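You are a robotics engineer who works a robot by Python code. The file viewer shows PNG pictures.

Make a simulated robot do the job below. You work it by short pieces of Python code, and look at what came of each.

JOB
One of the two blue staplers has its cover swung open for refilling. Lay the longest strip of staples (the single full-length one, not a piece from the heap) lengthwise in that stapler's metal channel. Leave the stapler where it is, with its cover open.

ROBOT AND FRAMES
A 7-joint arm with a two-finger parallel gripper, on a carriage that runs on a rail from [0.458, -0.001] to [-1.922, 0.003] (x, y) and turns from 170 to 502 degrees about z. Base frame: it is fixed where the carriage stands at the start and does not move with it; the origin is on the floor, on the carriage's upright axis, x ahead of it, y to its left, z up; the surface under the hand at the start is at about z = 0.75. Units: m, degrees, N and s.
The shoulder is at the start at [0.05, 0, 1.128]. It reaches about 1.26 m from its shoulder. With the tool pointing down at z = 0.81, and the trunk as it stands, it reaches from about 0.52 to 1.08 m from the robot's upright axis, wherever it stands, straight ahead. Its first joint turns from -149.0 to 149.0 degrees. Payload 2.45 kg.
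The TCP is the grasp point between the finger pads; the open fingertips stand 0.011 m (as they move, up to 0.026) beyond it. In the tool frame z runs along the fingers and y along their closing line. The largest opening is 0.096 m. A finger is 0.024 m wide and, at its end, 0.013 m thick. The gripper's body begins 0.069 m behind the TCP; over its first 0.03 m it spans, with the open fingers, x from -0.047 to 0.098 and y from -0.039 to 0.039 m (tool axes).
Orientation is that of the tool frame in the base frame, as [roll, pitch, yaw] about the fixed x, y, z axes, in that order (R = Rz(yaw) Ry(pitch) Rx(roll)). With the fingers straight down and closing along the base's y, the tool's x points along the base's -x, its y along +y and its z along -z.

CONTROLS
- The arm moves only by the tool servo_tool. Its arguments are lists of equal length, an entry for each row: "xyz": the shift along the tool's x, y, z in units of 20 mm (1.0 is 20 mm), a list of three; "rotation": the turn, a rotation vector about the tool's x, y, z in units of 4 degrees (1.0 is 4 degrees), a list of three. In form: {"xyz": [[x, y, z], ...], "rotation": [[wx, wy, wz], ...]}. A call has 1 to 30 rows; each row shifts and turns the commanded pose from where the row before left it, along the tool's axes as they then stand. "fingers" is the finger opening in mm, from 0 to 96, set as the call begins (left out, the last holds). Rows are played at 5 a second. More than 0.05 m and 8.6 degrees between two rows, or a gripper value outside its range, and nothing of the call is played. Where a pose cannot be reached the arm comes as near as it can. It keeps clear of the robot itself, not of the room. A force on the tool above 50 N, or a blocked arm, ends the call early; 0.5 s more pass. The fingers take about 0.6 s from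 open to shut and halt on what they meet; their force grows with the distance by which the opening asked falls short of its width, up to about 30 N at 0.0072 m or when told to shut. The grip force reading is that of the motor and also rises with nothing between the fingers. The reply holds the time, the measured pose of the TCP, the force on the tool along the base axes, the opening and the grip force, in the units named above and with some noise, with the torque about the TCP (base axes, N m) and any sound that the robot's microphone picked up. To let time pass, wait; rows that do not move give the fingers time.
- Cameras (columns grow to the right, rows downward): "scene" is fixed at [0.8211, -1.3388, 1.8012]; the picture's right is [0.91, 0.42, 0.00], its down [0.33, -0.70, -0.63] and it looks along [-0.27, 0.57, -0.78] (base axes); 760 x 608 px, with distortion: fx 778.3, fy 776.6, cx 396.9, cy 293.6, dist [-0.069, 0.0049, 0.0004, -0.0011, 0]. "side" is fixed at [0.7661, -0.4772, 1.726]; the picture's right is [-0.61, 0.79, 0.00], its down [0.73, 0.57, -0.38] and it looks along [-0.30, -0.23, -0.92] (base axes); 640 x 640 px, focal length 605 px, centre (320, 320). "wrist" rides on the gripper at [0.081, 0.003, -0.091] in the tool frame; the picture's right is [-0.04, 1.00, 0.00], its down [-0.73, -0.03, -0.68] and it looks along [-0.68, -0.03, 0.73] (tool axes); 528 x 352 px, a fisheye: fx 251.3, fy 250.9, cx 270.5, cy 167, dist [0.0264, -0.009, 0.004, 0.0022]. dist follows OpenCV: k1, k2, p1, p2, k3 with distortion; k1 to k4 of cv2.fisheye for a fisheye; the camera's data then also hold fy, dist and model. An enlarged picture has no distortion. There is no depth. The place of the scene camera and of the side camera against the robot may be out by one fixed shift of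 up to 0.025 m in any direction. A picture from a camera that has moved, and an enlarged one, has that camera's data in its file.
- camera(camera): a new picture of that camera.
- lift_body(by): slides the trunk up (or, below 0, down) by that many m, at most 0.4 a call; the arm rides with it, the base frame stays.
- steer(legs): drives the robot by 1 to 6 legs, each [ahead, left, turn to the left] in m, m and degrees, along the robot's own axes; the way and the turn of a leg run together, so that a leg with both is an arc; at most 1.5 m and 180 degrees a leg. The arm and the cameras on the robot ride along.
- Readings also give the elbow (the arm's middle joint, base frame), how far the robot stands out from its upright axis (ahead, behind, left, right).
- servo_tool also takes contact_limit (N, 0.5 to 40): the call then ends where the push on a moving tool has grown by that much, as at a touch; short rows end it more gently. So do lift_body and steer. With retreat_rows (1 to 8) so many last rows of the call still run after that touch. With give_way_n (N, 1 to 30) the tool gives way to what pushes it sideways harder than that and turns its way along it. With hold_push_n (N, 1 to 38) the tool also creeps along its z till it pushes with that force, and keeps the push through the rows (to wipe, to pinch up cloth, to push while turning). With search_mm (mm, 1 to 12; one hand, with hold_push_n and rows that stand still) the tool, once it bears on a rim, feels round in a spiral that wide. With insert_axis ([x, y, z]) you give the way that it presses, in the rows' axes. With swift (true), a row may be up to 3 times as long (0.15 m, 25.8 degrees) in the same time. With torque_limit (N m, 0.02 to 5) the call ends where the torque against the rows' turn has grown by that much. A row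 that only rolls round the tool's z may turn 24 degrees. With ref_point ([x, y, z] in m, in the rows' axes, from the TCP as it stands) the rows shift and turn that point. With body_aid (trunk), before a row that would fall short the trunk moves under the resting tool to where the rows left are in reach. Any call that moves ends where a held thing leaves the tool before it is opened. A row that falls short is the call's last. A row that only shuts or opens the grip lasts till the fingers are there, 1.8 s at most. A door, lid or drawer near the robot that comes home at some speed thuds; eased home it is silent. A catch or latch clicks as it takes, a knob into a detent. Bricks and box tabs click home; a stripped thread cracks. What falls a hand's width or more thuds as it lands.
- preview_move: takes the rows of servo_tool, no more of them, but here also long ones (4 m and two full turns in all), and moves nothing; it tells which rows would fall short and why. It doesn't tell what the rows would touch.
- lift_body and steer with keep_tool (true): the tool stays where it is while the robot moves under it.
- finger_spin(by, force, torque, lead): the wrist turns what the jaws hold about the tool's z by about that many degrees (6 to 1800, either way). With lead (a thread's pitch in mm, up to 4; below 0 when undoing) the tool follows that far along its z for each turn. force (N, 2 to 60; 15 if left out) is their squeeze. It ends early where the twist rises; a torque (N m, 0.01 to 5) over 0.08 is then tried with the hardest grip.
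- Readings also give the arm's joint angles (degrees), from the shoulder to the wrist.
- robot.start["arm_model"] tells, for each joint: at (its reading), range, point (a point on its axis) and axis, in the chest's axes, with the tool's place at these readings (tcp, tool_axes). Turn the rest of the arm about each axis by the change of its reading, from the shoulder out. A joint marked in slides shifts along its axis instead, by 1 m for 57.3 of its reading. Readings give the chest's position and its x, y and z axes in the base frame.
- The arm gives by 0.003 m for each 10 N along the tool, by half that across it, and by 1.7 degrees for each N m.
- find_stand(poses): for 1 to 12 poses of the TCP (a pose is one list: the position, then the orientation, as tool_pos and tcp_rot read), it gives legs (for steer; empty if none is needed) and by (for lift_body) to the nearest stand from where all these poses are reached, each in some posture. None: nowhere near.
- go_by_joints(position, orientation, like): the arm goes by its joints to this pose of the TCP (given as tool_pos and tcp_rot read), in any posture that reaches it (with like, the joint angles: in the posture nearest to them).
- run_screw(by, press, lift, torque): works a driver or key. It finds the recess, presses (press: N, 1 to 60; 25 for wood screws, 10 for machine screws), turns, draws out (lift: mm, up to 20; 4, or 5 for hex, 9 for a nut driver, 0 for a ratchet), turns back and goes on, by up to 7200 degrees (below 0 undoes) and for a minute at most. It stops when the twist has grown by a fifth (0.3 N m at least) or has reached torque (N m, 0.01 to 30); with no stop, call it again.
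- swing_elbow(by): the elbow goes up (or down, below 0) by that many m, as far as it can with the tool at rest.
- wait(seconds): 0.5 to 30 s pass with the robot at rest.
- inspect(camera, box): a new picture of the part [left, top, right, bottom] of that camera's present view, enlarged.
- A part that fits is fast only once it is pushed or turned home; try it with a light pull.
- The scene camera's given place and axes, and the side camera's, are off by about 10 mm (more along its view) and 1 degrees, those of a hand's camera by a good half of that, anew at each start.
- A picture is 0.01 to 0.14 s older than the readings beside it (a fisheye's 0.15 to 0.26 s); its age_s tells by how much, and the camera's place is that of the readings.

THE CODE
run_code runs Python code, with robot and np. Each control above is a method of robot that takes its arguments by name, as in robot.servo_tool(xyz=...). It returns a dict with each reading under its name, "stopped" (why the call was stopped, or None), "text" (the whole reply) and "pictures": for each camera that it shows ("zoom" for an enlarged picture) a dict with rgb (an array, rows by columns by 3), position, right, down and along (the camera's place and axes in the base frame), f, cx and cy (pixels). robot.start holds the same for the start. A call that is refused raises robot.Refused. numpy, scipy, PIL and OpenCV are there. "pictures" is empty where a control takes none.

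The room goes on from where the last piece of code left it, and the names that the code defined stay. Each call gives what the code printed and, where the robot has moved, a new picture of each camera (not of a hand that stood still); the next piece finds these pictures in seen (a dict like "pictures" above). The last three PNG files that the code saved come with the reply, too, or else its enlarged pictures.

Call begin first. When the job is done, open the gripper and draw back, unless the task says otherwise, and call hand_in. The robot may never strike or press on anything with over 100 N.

Request:
begin()

```text
The code runs in /workdir/runs/start0.
time: 0.0
tool_pos: [0.0699, -0.5707, 0.9649]
tcp_rot: [179.9, 0.1, -180.0]
force: [-0.1, 0.1, -0.5]
moment: [0.0, 0.01, -0.01]
grip_width: 0.0958
finger_force: 0.1
joint angles: [87.9, 95.3, 3.2, 3.2, 0.0, -95.3, -87.9]
elbow: [0.0651, -0.4707, 1.1689]
trunk travel left (down, up): [-0.633, 0.077]
robot x, y, heading: [-0.0015, 0.0014, -0.1]
stands out: [0.668, 2.132, 0.27, 0.64]
chest position: [0.0004, -0.0002, 1.1288]
chest axes: [[1.0, 0.0, 0.0], [0.0, 1.0, 0.0], [0.0, 0.0, 1.0]]
at 0 s; pictures: scene, wrist, side
```

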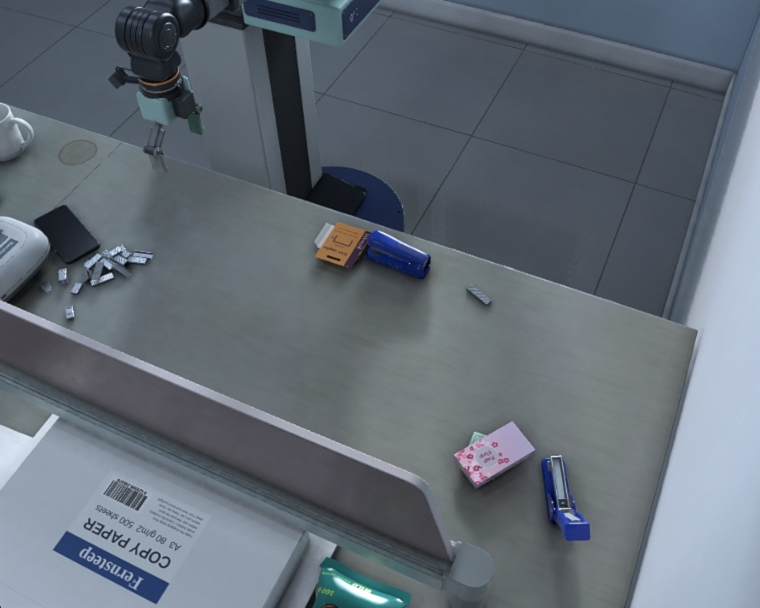

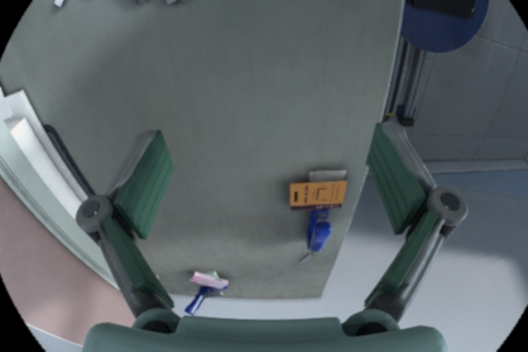

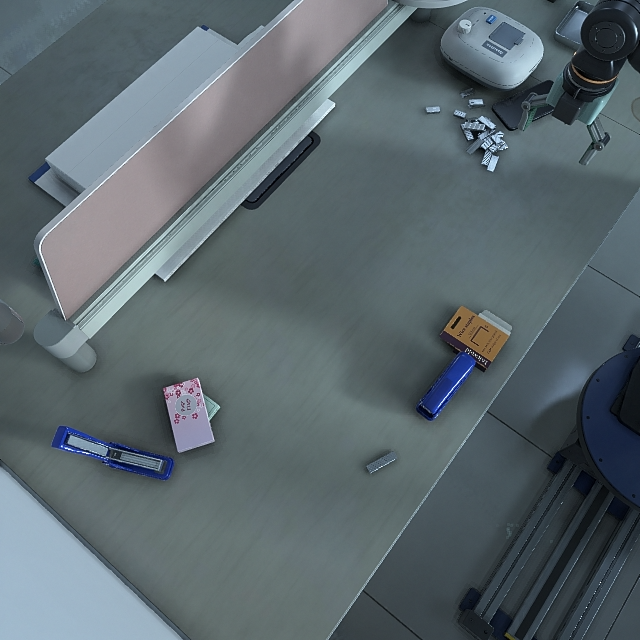

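```python
from PIL import Image
import json
print(robot.start.keys())
print(robot.start['arm_model'])
for k,v in robot.start['pictures'].items():
    print(k,{a:b for a,b in v.items() if a!='rgb'})
def zoom(cam,box,name):
    r=robot.inspect(camera=cam,box=box)
    p=r['pictures']['zoom']
    Image.fromarray(p['rgb']).save(name)
    print(name,p['rgb'].shape,{a:b for a,b in p.items() if a!='rgb'})
    return p
z1=zoom('side',[40,385,190,535],'a.png')
z2=zoom('side',[330,412,430,512],'b.png')
z3=zoom('side',[400,70,540,210],'c.png')
```

```text
dict_keys(['stopped', 'text', 'time', 'tool_pos', 'tcp_rot', 'force', 'moment', 'grip_width', 'finger_force', 'joint angles', 'elbow', 'trunk travel left (down, up)', 'robot x, y, heading', 'stands out', 'chest position', 'chest axes', 'pictures', 'arm_model'])
{'at': [87.94, 95.32, 3.24, 3.24, -0.01, -95.32, -87.93], 'range': [[-147.0, 147.0], [38.0, 138.0], [0.0, 17.0], [0.0, 17.0], [-164.0, 164.0], [-115.0, 115.0], [-172.0, 172.0]], 'point': [[0.05, 0.0, -0.13], [0.05, 0.0, 0.0], [0.0642, -0.3946, 0.0368], [0.067, -0.4709, 0.0439], [0.067, -0.4709, 0.0439], [0.0705, -0.5704, 0.0532], [0.0705, -0.5704, -0.0118]], 'axis': [[0.0, 0.0, -1.0], [-0.9994, -0.036, 0.0], [0.0358, -0.995, 0.0928], [0.0358, -0.995, 0.0928], [0.0358, -0.995, 0.0928], [-0.9994, -0.036, 0.0001], [-0.0001, -0.0001, -1.0]], 'slides': [False, False, True, True, False, False, False], 'tcp': [0.0705, -0.5704, -0.1634], 'tool_axes': [[-1.0, 0.0001, 0.0001], [0.0001, 1.0, -0.0001], [-0.0001, -0.0001, -1.0]]}
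scene {'position': array([ 0.8211, -1.3388,  1.8012]), 'right': array([0.9057, 0.4239, 0.    ]), 'down': array([ 0.329 , -0.703 , -0.6305]), 'along': array([-0.2673,  0.5711, -0.7762]), 'f': 778.3, 'cx': 396.9, 'cy': 293.6, 'fy': 776.6, 'dist': array([-0.069 ,  0.0049,  0.0004, -0.0011,  0.    ]), 'model': 'radial', 'age_s': 0.021}
wrist {'position': array([-0.0111, -0.5684,  1.0551]), 'right': array([ 0.0407,  0.9992, -0.    ]), 'down': array([ 0.7334, -0.0299,  0.6791]), 'along': array([ 0.6786, -0.0277, -0.734 ]), 'f': 251.3, 'cx': 270.5, 'cy': 167.0, 'fy': 250.9, 'dist': array([ 0.0264, -0.009 ,  0.004 ,  0.0022]), 'model': 'fisheye', 'age_s': 0.181}
side {'position': array([ 0.7661, -0.4772,  1.726 ]), 'right': array([-0.6121,  0.7908,  0.    ]), 'down': array([ 0.7306,  0.5656, -0.3824]), 'along': array([-0.3024, -0.2341, -0.924 ]), 'f': 604.7, 'cx': 320.0, 'cy': 320.0, 'age_s': 0.022}
a.png (640, 640, 3) {'position': array([ 0.7661, -0.4772,  1.726 ]), 'right': array([-0.6121,  0.7908,  0.    ]), 'down': array([ 0.7306,  0.5656, -0.3824]), 'along': array([-0.3024, -0.2341, -0.924 ]), 'f': 2579.9, 'cx': 1194.7, 'cy': -277.3, 'age_s': 0.022}
b.png (640, 640, 3) {'position': array([ 0.7661, -0.4772,  1.726 ]), 'right': array([-0.6121,  0.7908,  0.    ]), 'down': array([ 0.7306,  0.5656, -0.3824]), 'along': array([-0.3024, -0.2341, -0.924 ]), 'f': 3869.8, 'cx': -64.0, 'cy': -588.8, 'age_s': 0.022}
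c.png (640, 640, 3) {'position': array([ 0.7661, -0.4772,  1.726 ]), 'right': array([-0.6121,  0.7908,  0.    ]), 'down': array([ 0.7306,  0.5656, -0.3824]), 'along': array([-0.3024, -0.2341, -0.924 ]), 'f': 2764.2, 'cx': -365.7, 'cy': 1142.9, 'age_s': 0.022}
at 0 s; pictures: a.png, b.png, c.png
```

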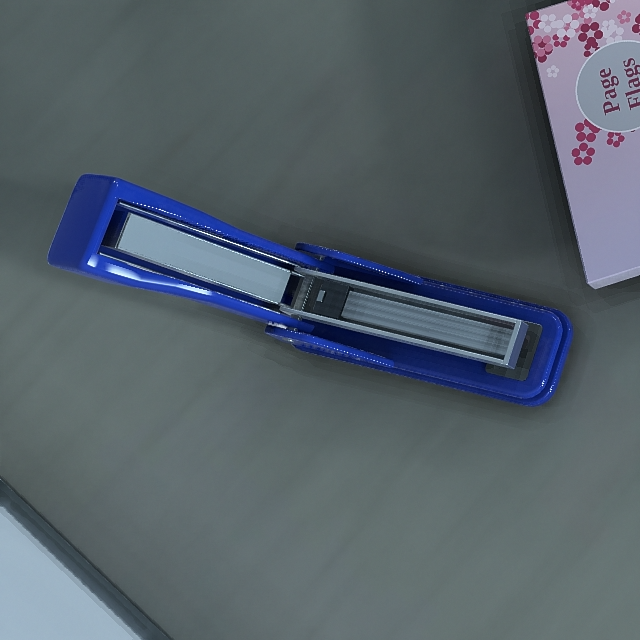

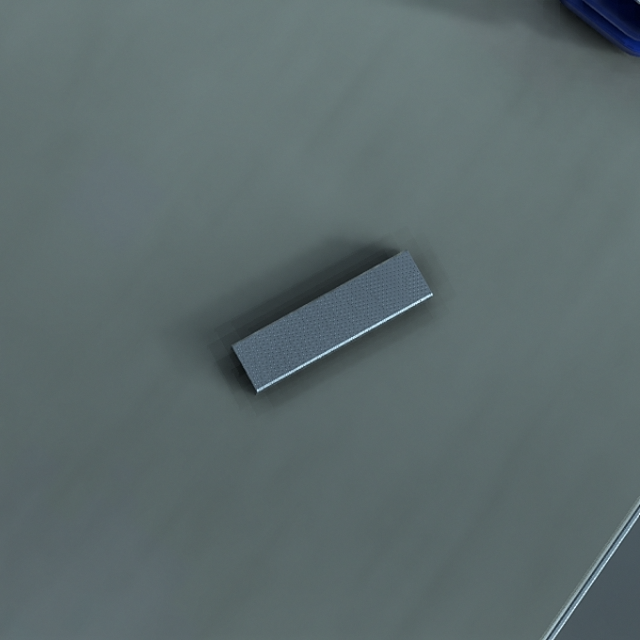

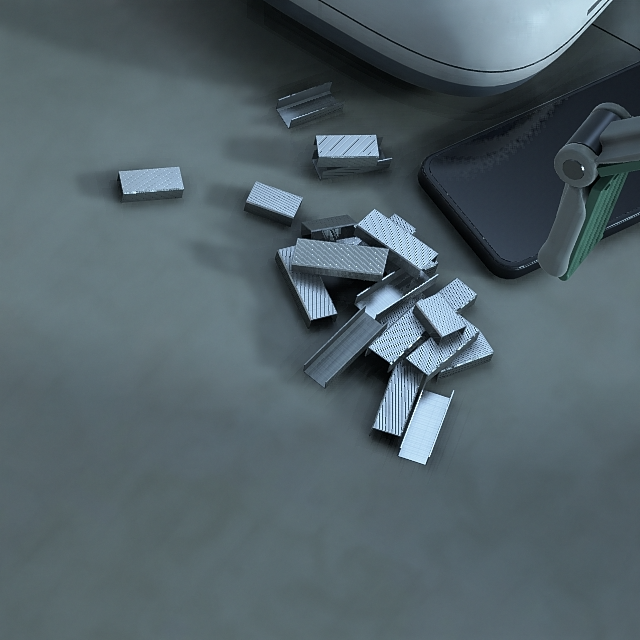

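```python
z4=zoom('scene',[505,440,630,550],'a.png')
z5=zoom('scene',[440,262,520,330],'b.png')
z6=zoom('side',[90,425,180,505],'c.png')
import cv2
def ray(p,u,v):
    f=p['f'];fy=p.get('fy',f)
    m=p.get('model')
    K=np.array([[f,0,p['cx']],[0,fy,p['cy']],[0,0,1]],float)
    pt=np.array([[[u,v]]],float)
    if m=='fisheye':
        x,y=cv2.fisheye.undistortPoints(pt,K,np.array(p['dist'],float))[0,0]
    elif m=='radial':
        x,y=cv2.undistortPoints(pt,K,np.array(p['dist'],float))[0,0]
    else:
        x,y=(u-p['cx'])/f,(v-p['cy'])/fy
    d=np.array(p['along'])+x*np.array(p['right'])+y*np.array(p['down'])
    return np.array(p['position']),d/np.linalg.norm(d)
def onz(p,u,v,z):
    o,d=ray(p,u,v); return o+d*(z-o[2])/d[2]
def tri(*obs):
    A=np.zeros((3,3));b=np.zeros(3);rs=[]
    for p,u,v in obs:
        o,d=ray(p,u,v);M=np.eye(3)-np.outer(d,d);A+=M;b+=M@o;rs.append((o,M))
    x=np.linalg.solve(A,b)
    return x,[np.linalg.norm(M@(x-o)) for o,M in rs]
np.set_printoptions(precision=4,suppress=True)
for u,v in [(232,347),(256,391),(432,293),(408,251)]:
    print(onz(z2,u,v,0.756))
for u,v in [(345,303),(515,343),(300,290),(60,220),(570,360)]:
    print(onz(z1,u,v,0.78))
```

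```text
a.png (607, 760, 3) {'position': array([ 0.8211, -1.3388,  1.8012]), 'right': array([0.9057, 0.4239, 0.    ]), 'down': array([ 0.329 , -0.703 , -0.6305]), 'along': array([-0.2673,  0.5711, -0.7762]), 'f': 4166.6, 'cx': -544.4, 'cy': -788.6, 'age_s': 0.021}
b.png (607, 760, 3) {'position': array([ 0.8211, -1.3388,  1.8012]), 'right': array([0.9057, 0.4239, 0.    ]), 'down': array([ 0.329 , -0.703 , -0.6305]), 'along': array([-0.2673,  0.5711, -0.7762]), 'f': 6919.8, 'cx': -360.2, 'cy': 281.9, 'age_s': 0.021}
c.png (640, 640, 3) {'position': array([ 0.7661, -0.4772,  1.726 ]), 'right': array([-0.6121,  0.7908,  0.    ]), 'down': array([ 0.7306,  0.5656, -0.3824]), 'along': array([-0.3024, -0.2341, -0.924 ]), 'f': 4299.8, 'cx': 1635.6, 'cy': -711.1, 'age_s': 0.022}
[ 0.6014 -0.5124  0.756 ]
[ 0.6064 -0.5014  0.756 ]
[ 0.5604 -0.4809  0.756 ]
[ 0.5556 -0.4916  0.756 ]
[ 0.8256 -0.8213  0.78  ]
[ 0.7982 -0.7626  0.78  ]
[ 0.8323 -0.8375  0.78  ]
[ 0.8682 -0.9256  0.78  ]
[ 0.7905 -0.7427  0.78  ]
at 0 s; pictures: a.png, b.png, c.png
```

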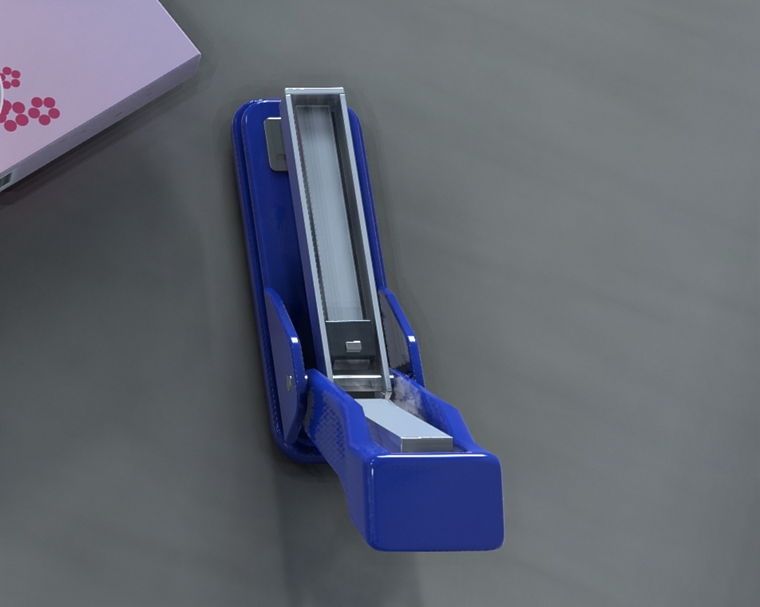

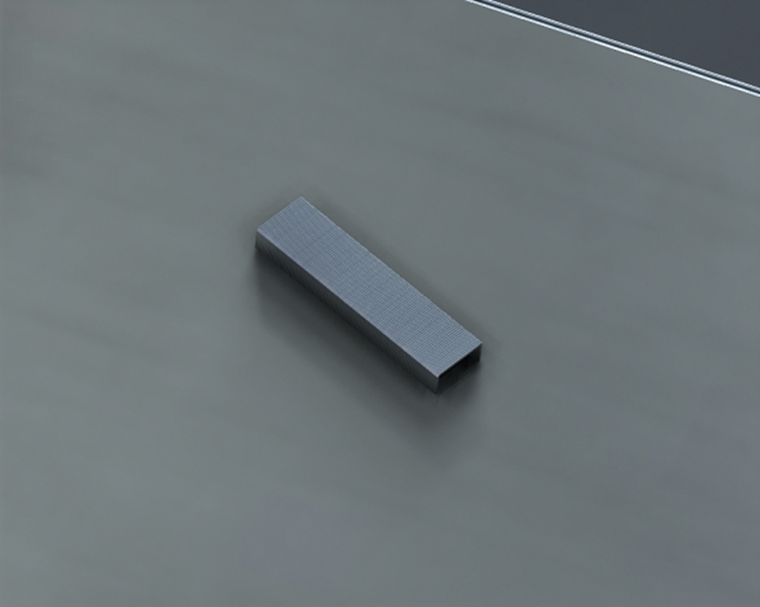

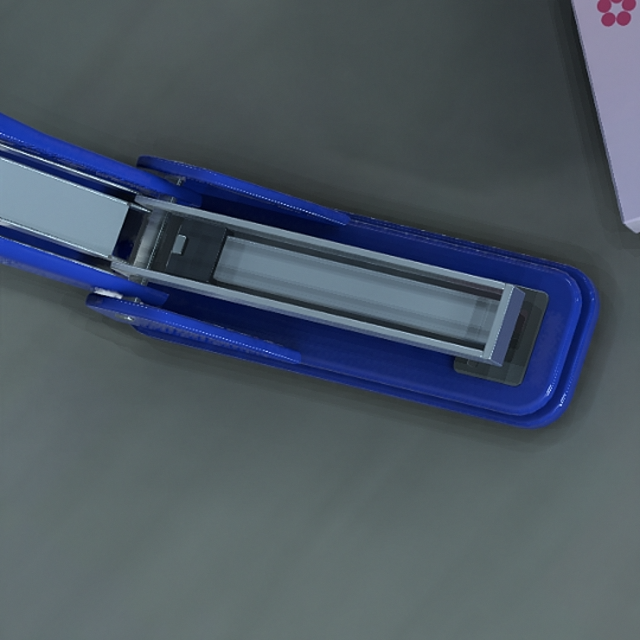

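```python
print('strip')
for a,b in [((232,347),(439,377)),((256,391),(482,343)),((432,293),(302,196)),((408,251),(257,230))]:
    print(tri((z2,*a),(z5,*b)))
print('channel')
# front outer top corners, rear corners, pusher
for n,a,b in [('fl',(513,284),(286,89)),('fr',(492,360),(343,88)),('rl',(137,197),(331,395)),('rr',(112,262),(391,393)),('pl',(228,232),(326,322)),('pr',(211,281),(371,320))]:
    print(n,tri((z6,*a),(z4,*b)))
print(robot.find_stand(poses=[[0.58,-0.497,0.77,180,0,156],[0.81,-0.79,0.80,180,0,115]]))
```

```text
strip
(array([ 0.6029, -0.5128,  0.7396]), [np.float64(0.004178596483092764), np.float64(0.004178596483092814)])
(array([ 0.6078, -0.5017,  0.7401]), [np.float64(0.003957920358998068), np.float64(0.0039579203589981725)])
(array([ 0.5613, -0.4808,  0.7393]), [np.float64(0.004352650850964767), np.float64(0.00435265085096473)])
(array([ 0.5561, -0.4917,  0.7379]), [np.float64(0.004355525359521308), np.float64(0.00435552535952133)])
channel
fl (array([ 0.7962, -0.7672,  0.7769]), [np.float64(0.005232476919502245), np.float64(0.005232476919501977)])
fr (array([ 0.8104, -0.7599,  0.776 ]), [np.float64(0.004823504729350425), np.float64(0.0048235047293505055)])
rl (array([ 0.8332, -0.8456,  0.7771]), [np.float64(0.005514063020356963), np.float64(0.005514063020357199)])
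rr (array([ 0.8467, -0.8392,  0.7784]), [np.float64(0.005774780574906639), np.float64(0.005774780574906611)])
pl (array([ 0.8263, -0.8254,  0.774 ]), [np.float64(0.005224997907609714), np.float64(0.005224997907609777)])
pr (array([ 0.8365, -0.8205,  0.775 ]), [np.float64(0.005549433543164735), np.float64(0.005549433543164833)])
{'stopped': None, 'text': 'legs: [[0.4551, -0.0006, 0.0]]\nby: 0.0', 'legs': [[0.4551, -0.0006, 0.0]], 'by': 0.0, 'pictures': {}}
at 0 s; pictures: scene, wrist, side
```

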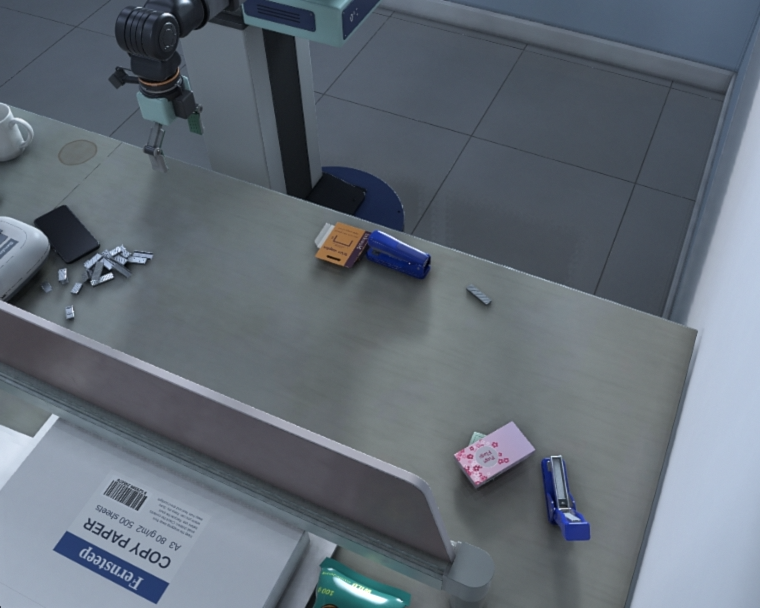

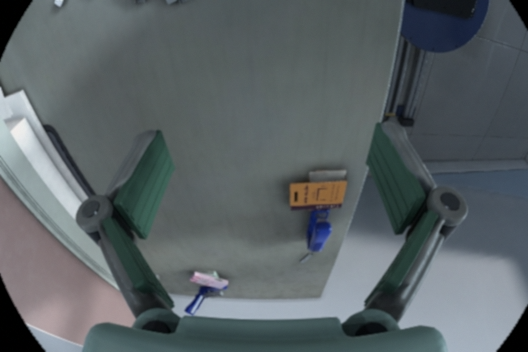

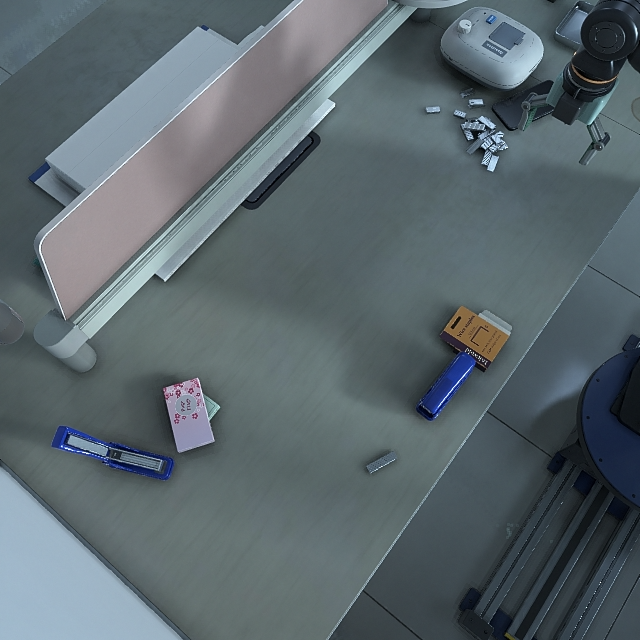

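```python
from scipy.spatial.transform import Rotation as Rot
S=robot.start['pictures']
print('table edge/wall',onz(S['scene'],697,330,0.74),onz(S['scene'],628,600,0.74),onz(S['side'],0,465,0.74),onz(S['side'],188,638,0.74))
print('cover',tri((z1,80,176),(z4,372,549)),tri((z1,50,262),(z4,502,547)),tri((z1,113,180),(z4,372,458)),tri((z1,85,268),(z4,497,456)))
last={}
def keep(r):
    global last
    if 'tool_pos' in r: last=r
    return r
def show(r):
    print({k:r.get(k) for k in ['stopped','time','tool_pos','tcp_rot','force','moment','grip_width','finger_force']})
def Rof(e): return Rot.from_euler('xyz',e,degrees=True)
def pose(r=None):
    r=r or last
    return np.array(r['tool_pos'],float),Rof(r['tcp_rot'])
def rows_to(p,R,p0=None,R0=None,step=0.03,astep=6):
    if p0 is None: p0,R0=pose()
    p=np.array(p,float)
    rv=(R0.inv()*R).as_rotvec()
    n=int(max(1,np.ceil(np.linalg.norm(p-p0)/step),np.ceil(np.degrees(np.linalg.norm(rv))/astep)))
    xyz=[];rot=[];Rc=R0
    for i in range(n):
        xyz.append((Rc.inv().apply((p-p0)/n)/0.02).tolist())
        rot.append((np.degrees(rv/n)/4).tolist())
        Rc=Rc*Rot.from_rotvec(rv/n)
    return xyz,rot
def goto(p,R,step=0.03,astep=6,**kw):
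    xyz,rot=rows_to(p,R,step=step,astep=astep)
    for i in range(0,len(xyz),30):
        r=keep(robot.servo_tool(xyz=xyz[i:i+30],rotation=rot[i:i+30],**kw))
        if r['stopped']: break
    show(r);return r
def down(yaw): return Rof([180,0,yaw])
r=keep(robot.steer(legs=[[0.32,0,0]]));print(r['text'])
```

```text
table edge/wall [ 0.955 -0.413  0.74 ] [ 0.9641 -0.9088  0.74  ] [ 0.9571 -0.979   0.74  ] [ 0.9549 -0.573   0.74  ]
cover (array([ 0.8528, -0.9058,  0.8341]), [np.float64(0.005344637798060255), np.float64(0.005344637798060249)]) (array([ 0.8803, -0.8921,  0.8335]), [np.float64(0.005747008665459119), np.float64(0.005747008665459013)]) (array([ 0.8458, -0.8899,  0.8462]), [np.float64(0.005367820536909788), np.float64(0.005367820536910091)]) (array([ 0.8726, -0.876 ,  0.8444]), [np.float64(0.005348767063543705), np.float64(0.005348767063543557)])
time: 2.3
tool_pos: [0.3903, -0.5702, 0.9651]
tcp_rot: [179.9, 0.1, -179.9]
force: [0.4, 0.5, 0.9]
moment: [0.01, -0.01, 0.01]
grip_width: 0.0958
finger_force: 0.0
joint angles: [87.9, 95.3, 3.2, 3.2, 0.0, -95.3, -87.9]
elbow: [0.3895, -0.4705, 1.1715]
trunk travel left (down, up): [-0.633, 0.077]
robot x, y, heading: [0.3189, -0.0007, -0.0]
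stands out: [0.348, 2.452, 0.27, 0.64]
chest position: [0.3202, -0.0013, 1.1282]
chest axes: [[1.0, 0.0016, -0.0001], [-0.0016, 1.0, 0.0], [0.0001, 0.0, 1.0]]
at 2 s; pictures: scene, wrist, side
```

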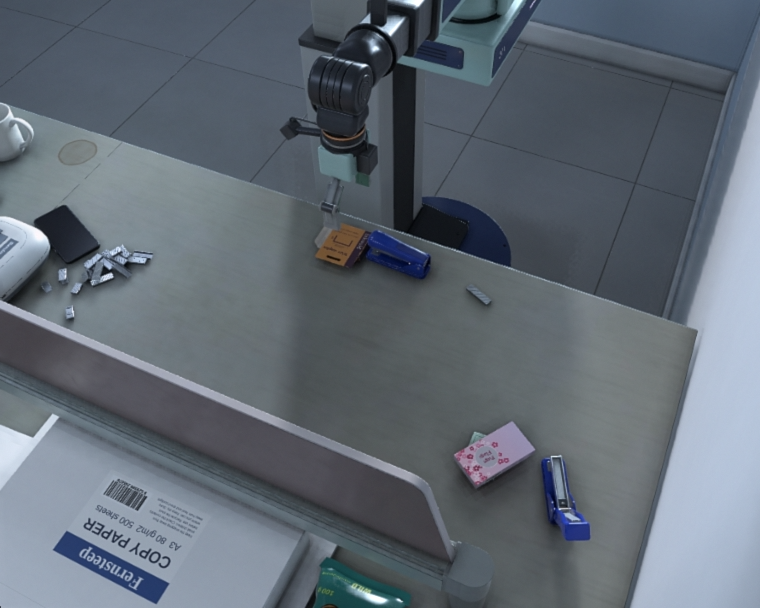

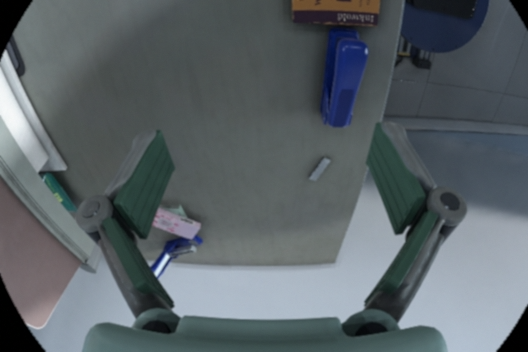

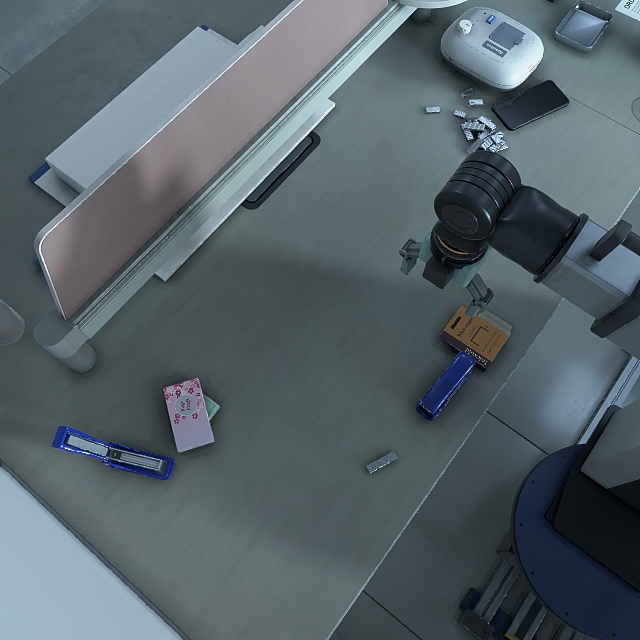

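```python
xyz,rot=rows_to([0.80,-0.765,0.93],down(115))
print(len(xyz));print(robot.preview_move(xyz=xyz,rotation=rot)['text'])
r=goto([0.80,-0.765,0.93],down(115),fingers=40);print(r['text'])
```

```text
16
every row is in reach
{'stopped': None, 'time': 6.6, 'tool_pos': [0.7997, -0.7661, 0.9298], 'tcp_rot': [-179.8, -0.1, 114.8], 'force': [0.2, 0.5, 0.6], 'moment': [0.01, -0.02, 0.03], 'grip_width': 0.0403, 'finger_force': 0.0}
time: 6.6
tool_pos: [0.7997, -0.7661, 0.9298]
tcp_rot: [-179.8, -0.1, 114.8]
force: [0.2, 0.5, 0.6]
moment: [0.01, -0.02, 0.03]
grip_width: 0.0403
finger_force: 0.0
joint angles: [60.7, 91.2, 12.0, 12.0, -0.1, -91.3, 4.6]
elbow: [0.7516, -0.6784, 1.1443]
joints allow a turn about the tool's z of: [160.0, -170.0]
trunk travel left (down, up): [-0.633, 0.077]
robot x, y, heading: [0.3202, 0.0006, 0.0]
stands out: [0.531, 2.453, 0.27, 0.817]
chest position: [0.3207, -0.0012, 1.1282]
chest axes: [[1.0, 0.0016, 0.0], [-0.0016, 1.0, 0.0], [0.0, 0.0, 1.0]]
at 7 s; pictures: scene, wrist, side
```

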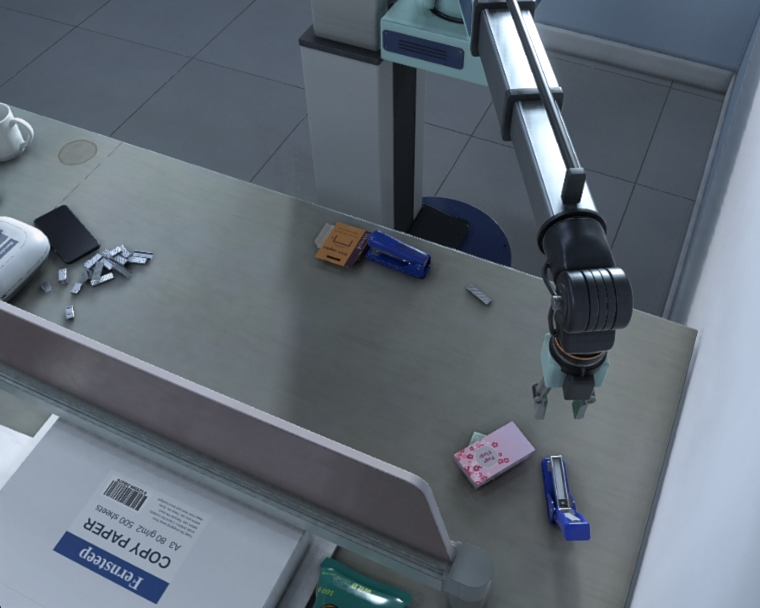

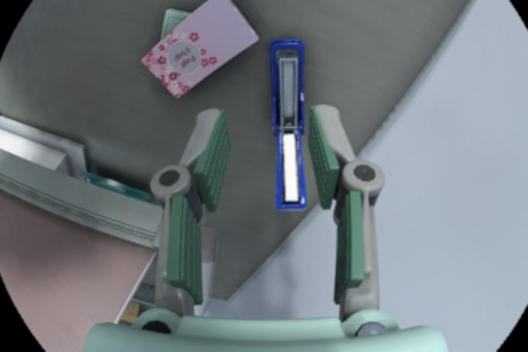

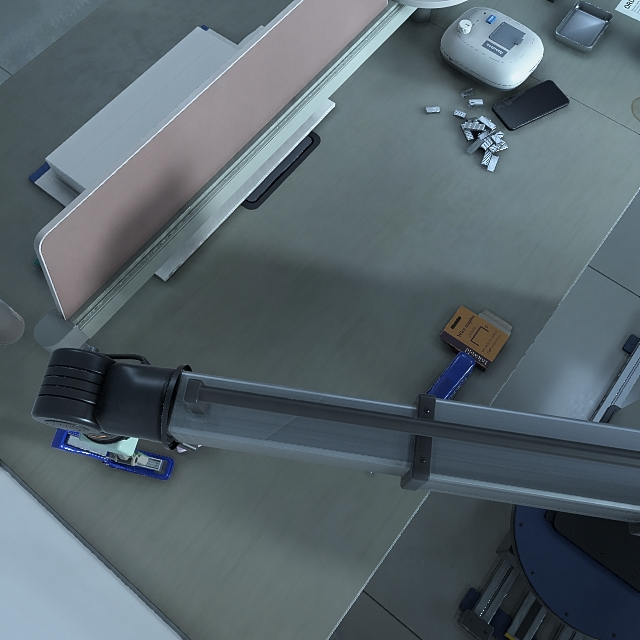

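```python
V={}
def snap(name,box,cam='wrist',save=True):
    r=keep(robot.wait(seconds=0.5))
    q=robot.inspect(camera=cam,box=box)
    p=dict(q['pictures']['zoom']);p['tool_pos']=np.array(r['tool_pos']);p['tcp_rot']=r['tcp_rot'];p['grip']=r['grip_width']
    V[name]=p
    if save: Image.fromarray(p['rgb']).save(name+'.png')
    print(name,p['rgb'].shape,{a:b for a,b in p.items() if a!='rgb'})
    return p
snap('s1',[215,35,365,135])
q=robot.inspect(camera='scene',box=[510,360,630,456]);Image.fromarray(q['pictures']['zoom']['rgb']).save('sc1.png');V['sc1']=q['pictures']['zoom']
```

```text
s1 (528, 528, 3) {'position': array([ 0.77  , -0.6911,  1.0202]), 'right': array([ 0.9242,  0.3818, -0.0029]), 'down': array([ 0.2825, -0.6789,  0.6777]), 'along': array([ 0.2568, -0.6272, -0.7353]), 'f': 777.3, 'cx': 190.9, 'cy': 549.4, 'age_s': 0.182, 'tool_pos': array([ 0.8014, -0.766 ,  0.9302]), 'tcp_rot': [-179.9, -0.1, 114.8], 'grip': 0.0403}
at 7 s; pictures: scene, wrist, side, s1.png, sc1.png
```

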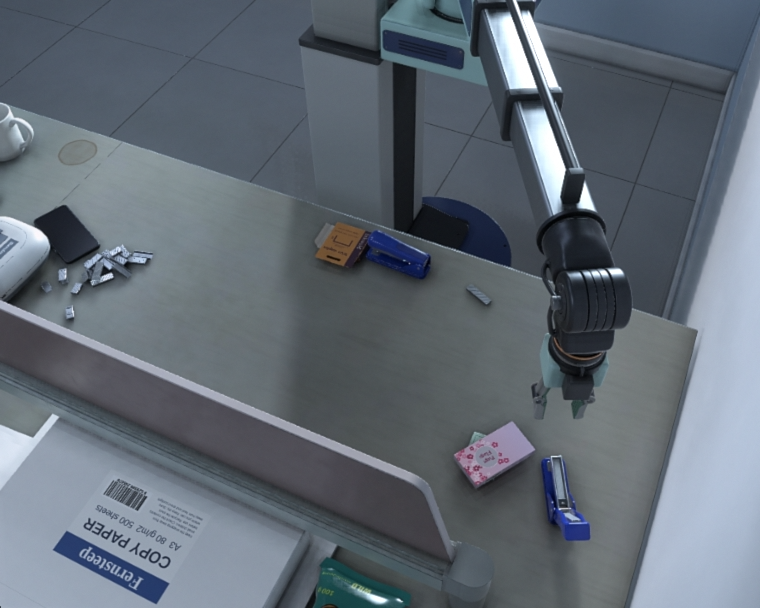

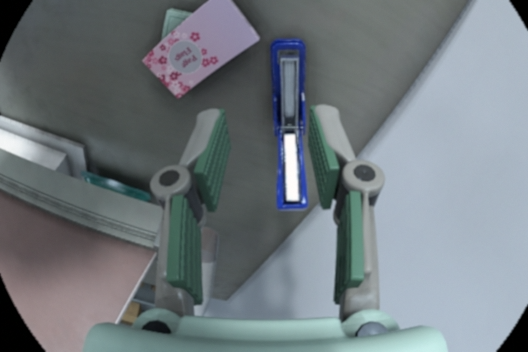

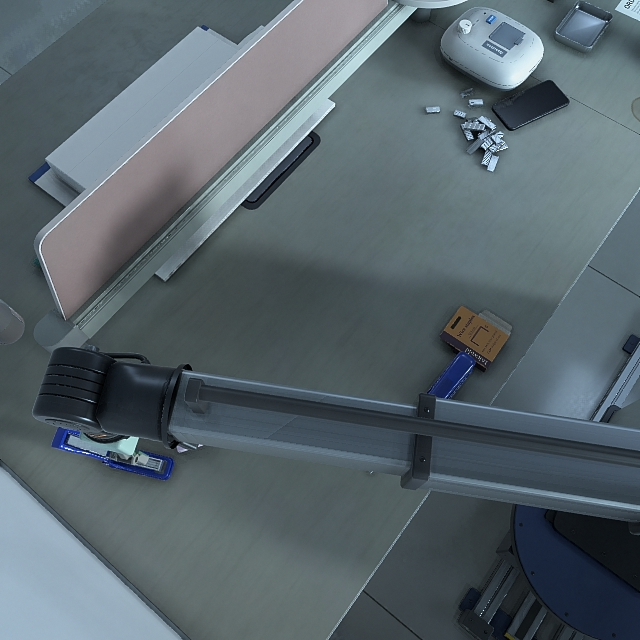

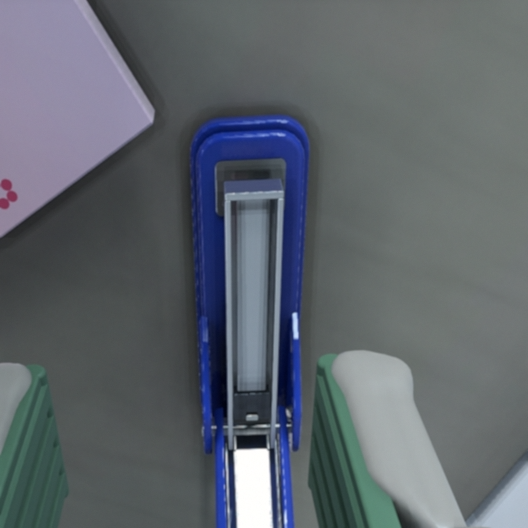

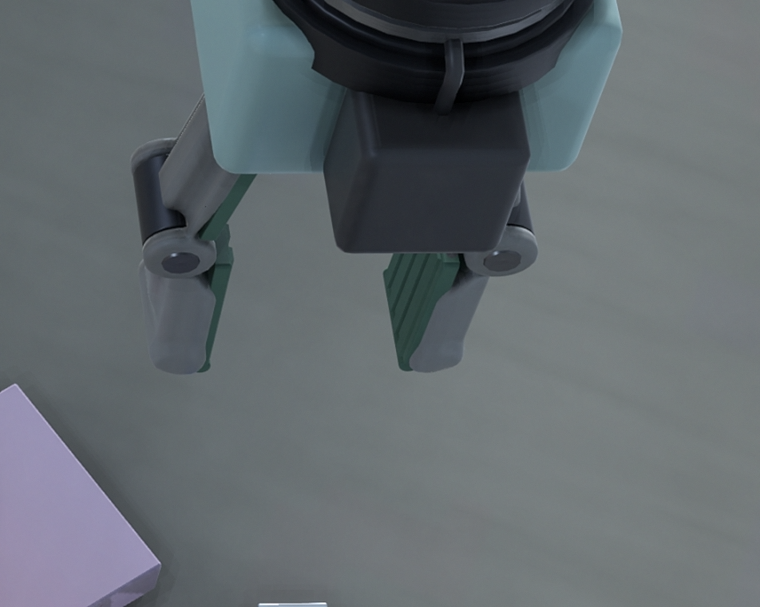

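```python
for i in range(4):
    r=keep(robot.wait(seconds=0.5));print(r['tool_pos'],r['tcp_rot'],r['force'],r['joint angles'])
r=goto([0.815,-0.775,0.865],down(115))
snap('s2',[190,20,350,180])
q=robot.inspect(camera='scene',box=[505,410,630,510]);Image.fromarray(q['pictures']['zoom']['rgb']).save('sc2.png');V['sc2']=q['pictures']['zoom']
```

```text
[0.8014, -0.7659, 0.9303] [-179.9, -0.1, 114.8] [-0.4, 0.2, -0.6] [60.7, 91.2, 12.0, 12.0, -0.1, -91.3, 4.6]
[0.8014, -0.766, 0.9303] [-179.9, -0.1, 114.8] [-0.2, 0.1, 0.1] [60.7, 91.2, 12.0, 12.0, -0.1, -91.3, 4.6]
[0.8014, -0.766, 0.9302] [-179.9, -0.1, 114.8] [0.7, 0.2, -0.8] [60.7, 91.2, 12.0, 12.0, -0.1, -91.3, 4.6]
[0.8014, -0.766, 0.9303] [-179.9, -0.1, 114.8] [0.0, 0.2, 0.9] [60.7, 91.2, 12.0, 12.0, -0.1, -91.3, 4.6]
{'stopped': None, 'time': 10.3, 'tool_pos': [0.8136, -0.7752, 0.864], 'tcp_rot': [-179.8, 0.3, 115.2], 'force': [0.1, -0.3, -0.1], 'moment': [-0.02, -0.01, 0.03], 'grip_width': 0.0403, 'finger_force': 0.1}
s2 (528, 528, 3) {'position': array([ 0.7816, -0.7014,  0.953 ]), 'right': array([ 0.9221,  0.3871, -0.0021]), 'down': array([ 0.2846, -0.6742,  0.6816]), 'along': array([ 0.2624, -0.6291, -0.7318]), 'f': 712.1, 'cx': 265.6, 'cy': 487.7, 'age_s': 0.19, 'tool_pos': array([ 0.8135, -0.7754,  0.8641]), 'tcp_rot': [-179.8, 0.3, 115.2], 'grip': 0.0403}
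at 11 s; pictures: scene, wrist, side, s2.png, sc2.png
```

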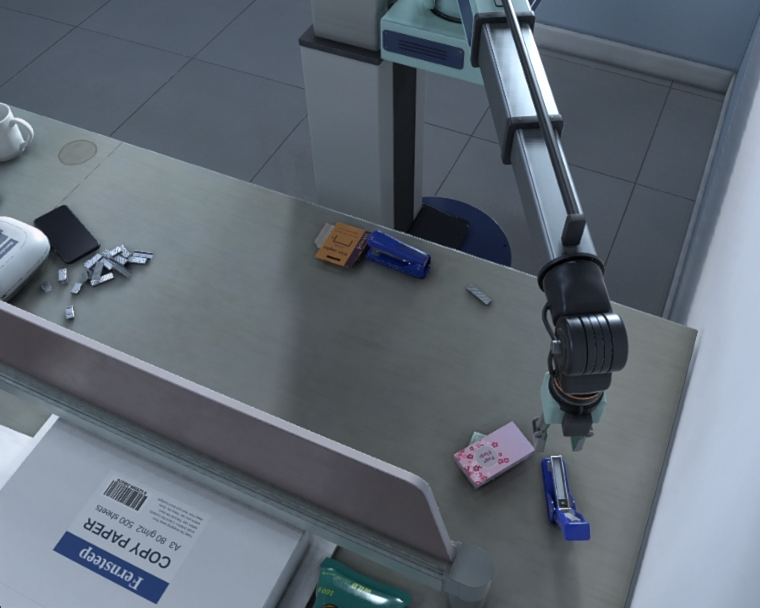

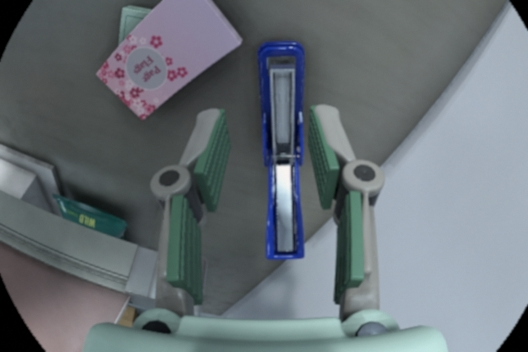

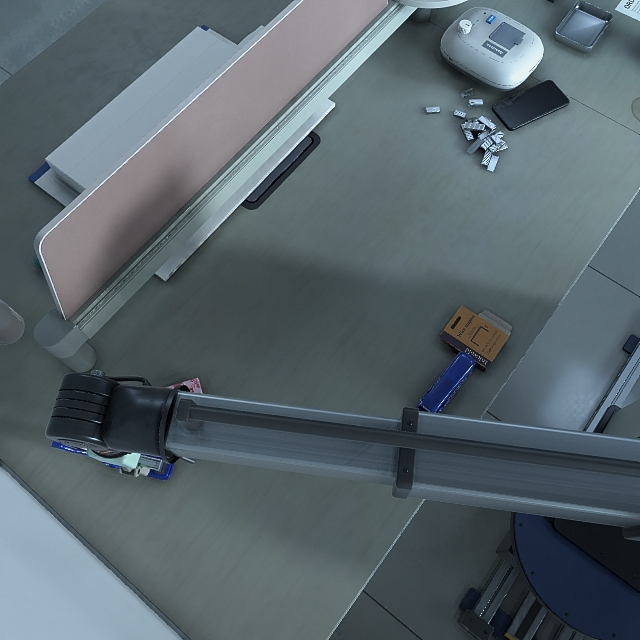

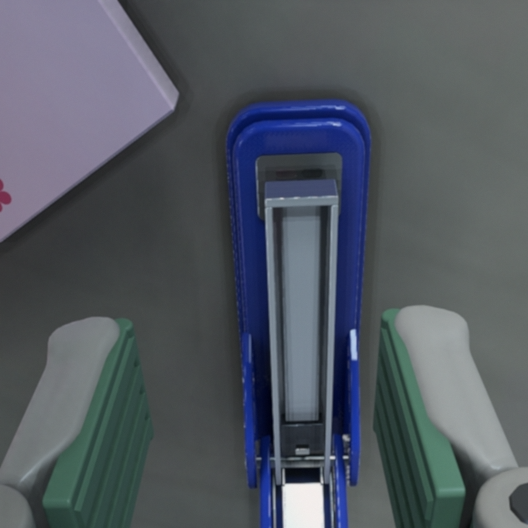

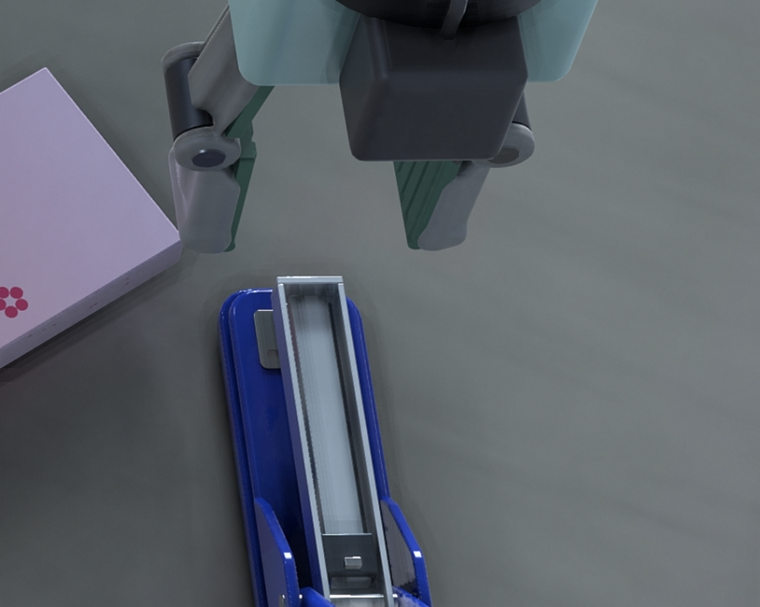

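```python
r=goto([0.80,-0.785,0.875],down(160))
snap('s3',[170,10,370,210])
r=goto([0.80,-0.79,0.875],down(205))
snap('s4',[170,10,370,210])
r=goto([0.775,-0.80,0.845],down(205),fingers=70)
snap('s5',[170,40,370,240])
```

```text
{'stopped': None, 'time': 13.0, 'tool_pos': [0.8005, -0.7841, 0.875], 'tcp_rot': [-180.0, 0.1, 160.1], 'force': [0.2, 0.2, 0.6], 'moment': [0.01, 0.01, -0.03], 'grip_width': 0.0403, 'finger_force': 0.1}
s3 (528, 528, 3) {'position': array([ 0.7244, -0.7549,  0.9652]), 'right': array([ 0.3766,  0.9264, -0.0004]), 'down': array([ 0.6805, -0.2764,  0.6786]), 'along': array([ 0.6285, -0.2558, -0.7345]), 'f': 546.9, 'cx': 265.3, 'cy': 421.6, 'age_s': 0.212, 'tool_pos': array([ 0.8006, -0.784 ,  0.8749]), 'tcp_rot': [-180.0, 0.1, 160.1], 'grip': 0.0403}
{'stopped': None, 'time': 15.6, 'tool_pos': [0.8007, -0.7912, 0.876], 'tcp_rot': [-180.0, 0.0, -155.0], 'force': [-0.3, 0.0, 0.4], 'moment': [-0.03, 0.02, 0.0], 'grip_width': 0.0403, 'finger_force': 0.0}
s4 (528, 528, 3) {'position': array([ 0.7248, -0.823 ,  0.9657]), 'right': array([-0.3855,  0.9227,  0.0008]), 'down': array([0.6782, 0.2827, 0.6783]), 'along': array([ 0.6256,  0.2621, -0.7347]), 'f': 546.9, 'cx': 265.3, 'cy': 421.6, 'age_s': 0.184, 'tool_pos': array([ 0.8006, -0.7912,  0.876 ]), 'tcp_rot': [-180.0, 0.0, -155.0], 'grip': 0.0403}
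{'stopped': None, 'time': 16.9, 'tool_pos': [0.7748, -0.7986, 0.8434], 'tcp_rot': [179.9, 0.0, -155.1], 'force': [-0.4, 0.8, -0.5], 'moment': [0.01, 0.0, -0.05], 'grip_width': 0.0703, 'finger_force': 0.1}
s5 (528, 528, 3) {'position': array([ 0.6987, -0.8306,  0.9344]), 'right': array([-0.3845,  0.9231, -0.0018]), 'down': array([0.6776, 0.2836, 0.6785]), 'along': array([ 0.6269,  0.2597, -0.7345]), 'f': 576.4, 'cx': 265.4, 'cy': 341.0, 'age_s': 0.203, 'tool_pos': array([ 0.7746, -0.7987,  0.8433]), 'tcp_rot': [179.9, -0.1, -155.1], 'grip': 0.0703}
at 17 s; pictures: scene, wrist, side, s3.png, s4.png, s5.png
```

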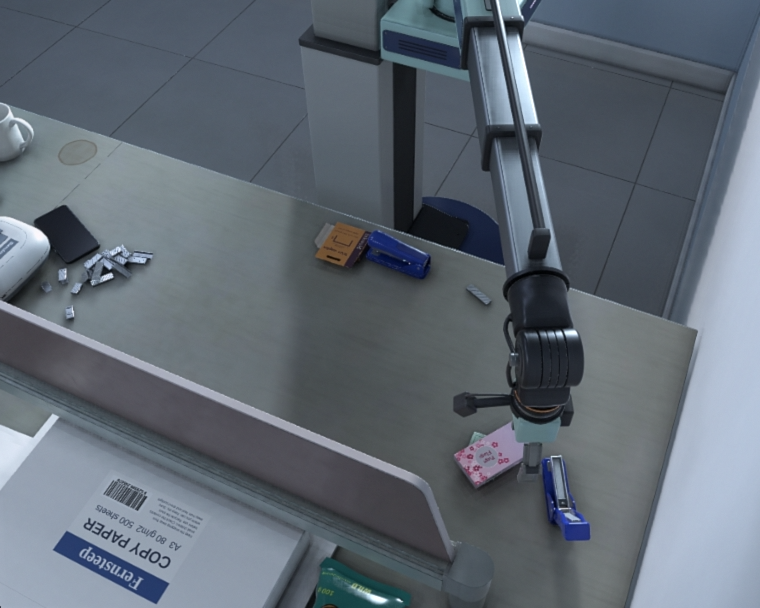

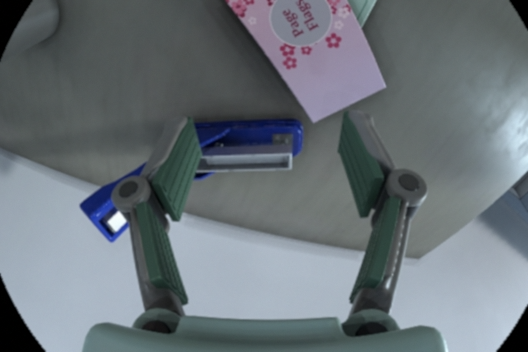

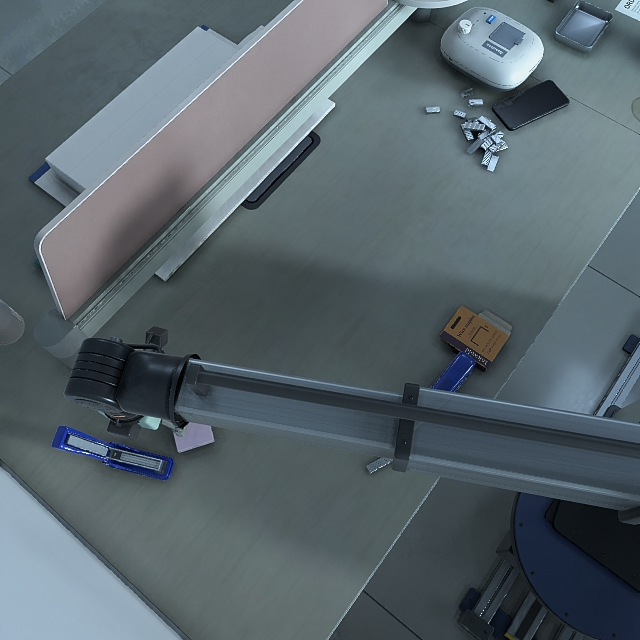

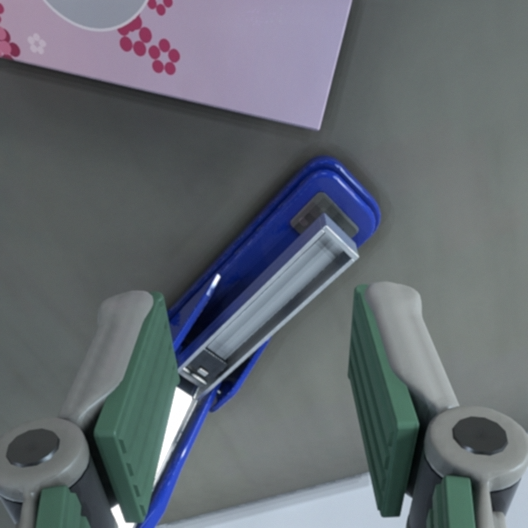

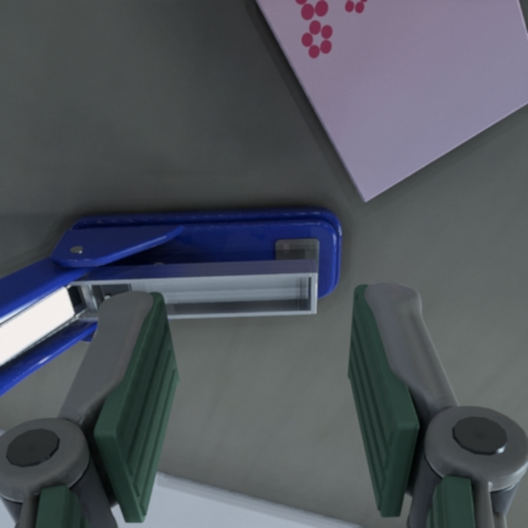

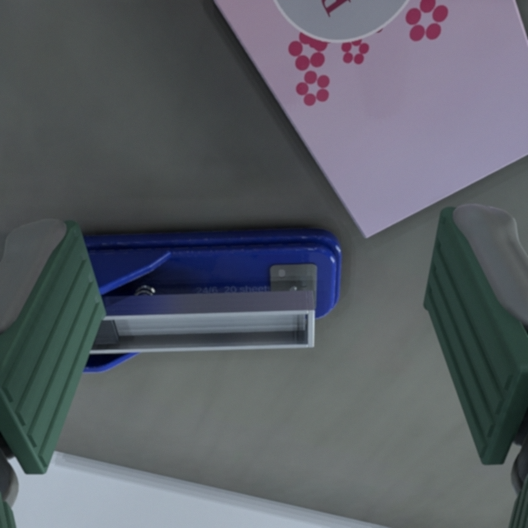

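```python
from PIL import ImageDraw
def crop(p,c,h=20,s=8,marks=()):
    im=Image.fromarray(p['rgb']);x0,y0=int(c[0]-h),int(c[1]-h)
    im=im.crop((x0,y0,x0+2*h,y0+2*h)).resize((2*h*s,2*h*s),Image.BICUBIC)
    d=ImageDraw.Draw(im)
    for t in range(0,2*h):
        if (x0+t)%10==0: d.line([((t+.5)*s,0),((t+.5)*s,8)],fill='yellow');d.text(((t+.5)*s-8,9),str(x0+t),fill='yellow')
        if (y0+t)%10==0: d.line([(0,(t+.5)*s),(8,(t+.5)*s)],fill='yellow');d.text((9,(t+.5)*s-5),str(y0+t),fill='yellow')
    for u,v in marks:
        X,Y=(u-x0+.5)*s,(v-y0+.5)*s
        d.line([(X-5,Y),(X+5,Y)],fill='red');d.line([(X,Y-5),(X,Y+5)],fill='red')
    return im
def sheet(ims,name,cols=3):
    w,h=ims[0].size;rows=(len(ims)+cols-1)//cols
    o=Image.new('RGB',(w*cols,h*rows))
    for i,m in enumerate(ims): o.paste(m,((i%cols)*w,(i//cols)*h))
    o.save(name)
obs={'A':{'s1':(224.5,194),'s2':(264.5,199),'s3':(326,226),'s4':(317,274),'s5':(314,311)},
'B':{'s1':(283.5,192),'s2':(337,197),'s3':(358,257),'s4':(316,313),'s5':(313,346)},
'C':{'s1':(153,121),'s2':(175,110),'s3':(320,128),'s4':(365,201),'s5':(366,237)}}
for k in 'ABC':
    sheet([crop(V[n],c,marks=[c]) for n,c in obs[k].items()],k+'.png')
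    print(k,tri(*[(V[n],*c) for n,c in obs[k].items()]))
```

```text
A (array([ 0.8092, -0.7645,  0.7753]), [np.float64(0.0029474568254192943), np.float64(0.001963036554377328), np.float64(0.001971513617426879), np.float64(0.0017786209636054616), np.float64(0.004060172416356076)])
B (array([ 0.8255, -0.7572,  0.7745]), [np.float64(0.0027701361581064115), np.float64(0.001637197022228563), np.float64(0.0020049038332757463), np.float64(0.0016306776678107113), np.float64(0.003961719944751686)])
C (array([ 0.7823, -0.7571,  0.7621]), [np.float64(0.002800862352518104), np.float64(0.0017345335447852262), np.float64(0.0022686359856517123), np.float64(0.001985090352894534), np.float64(0.0038698939829458698)])
at 17 s; pictures: A.png, B.png, C.png
```

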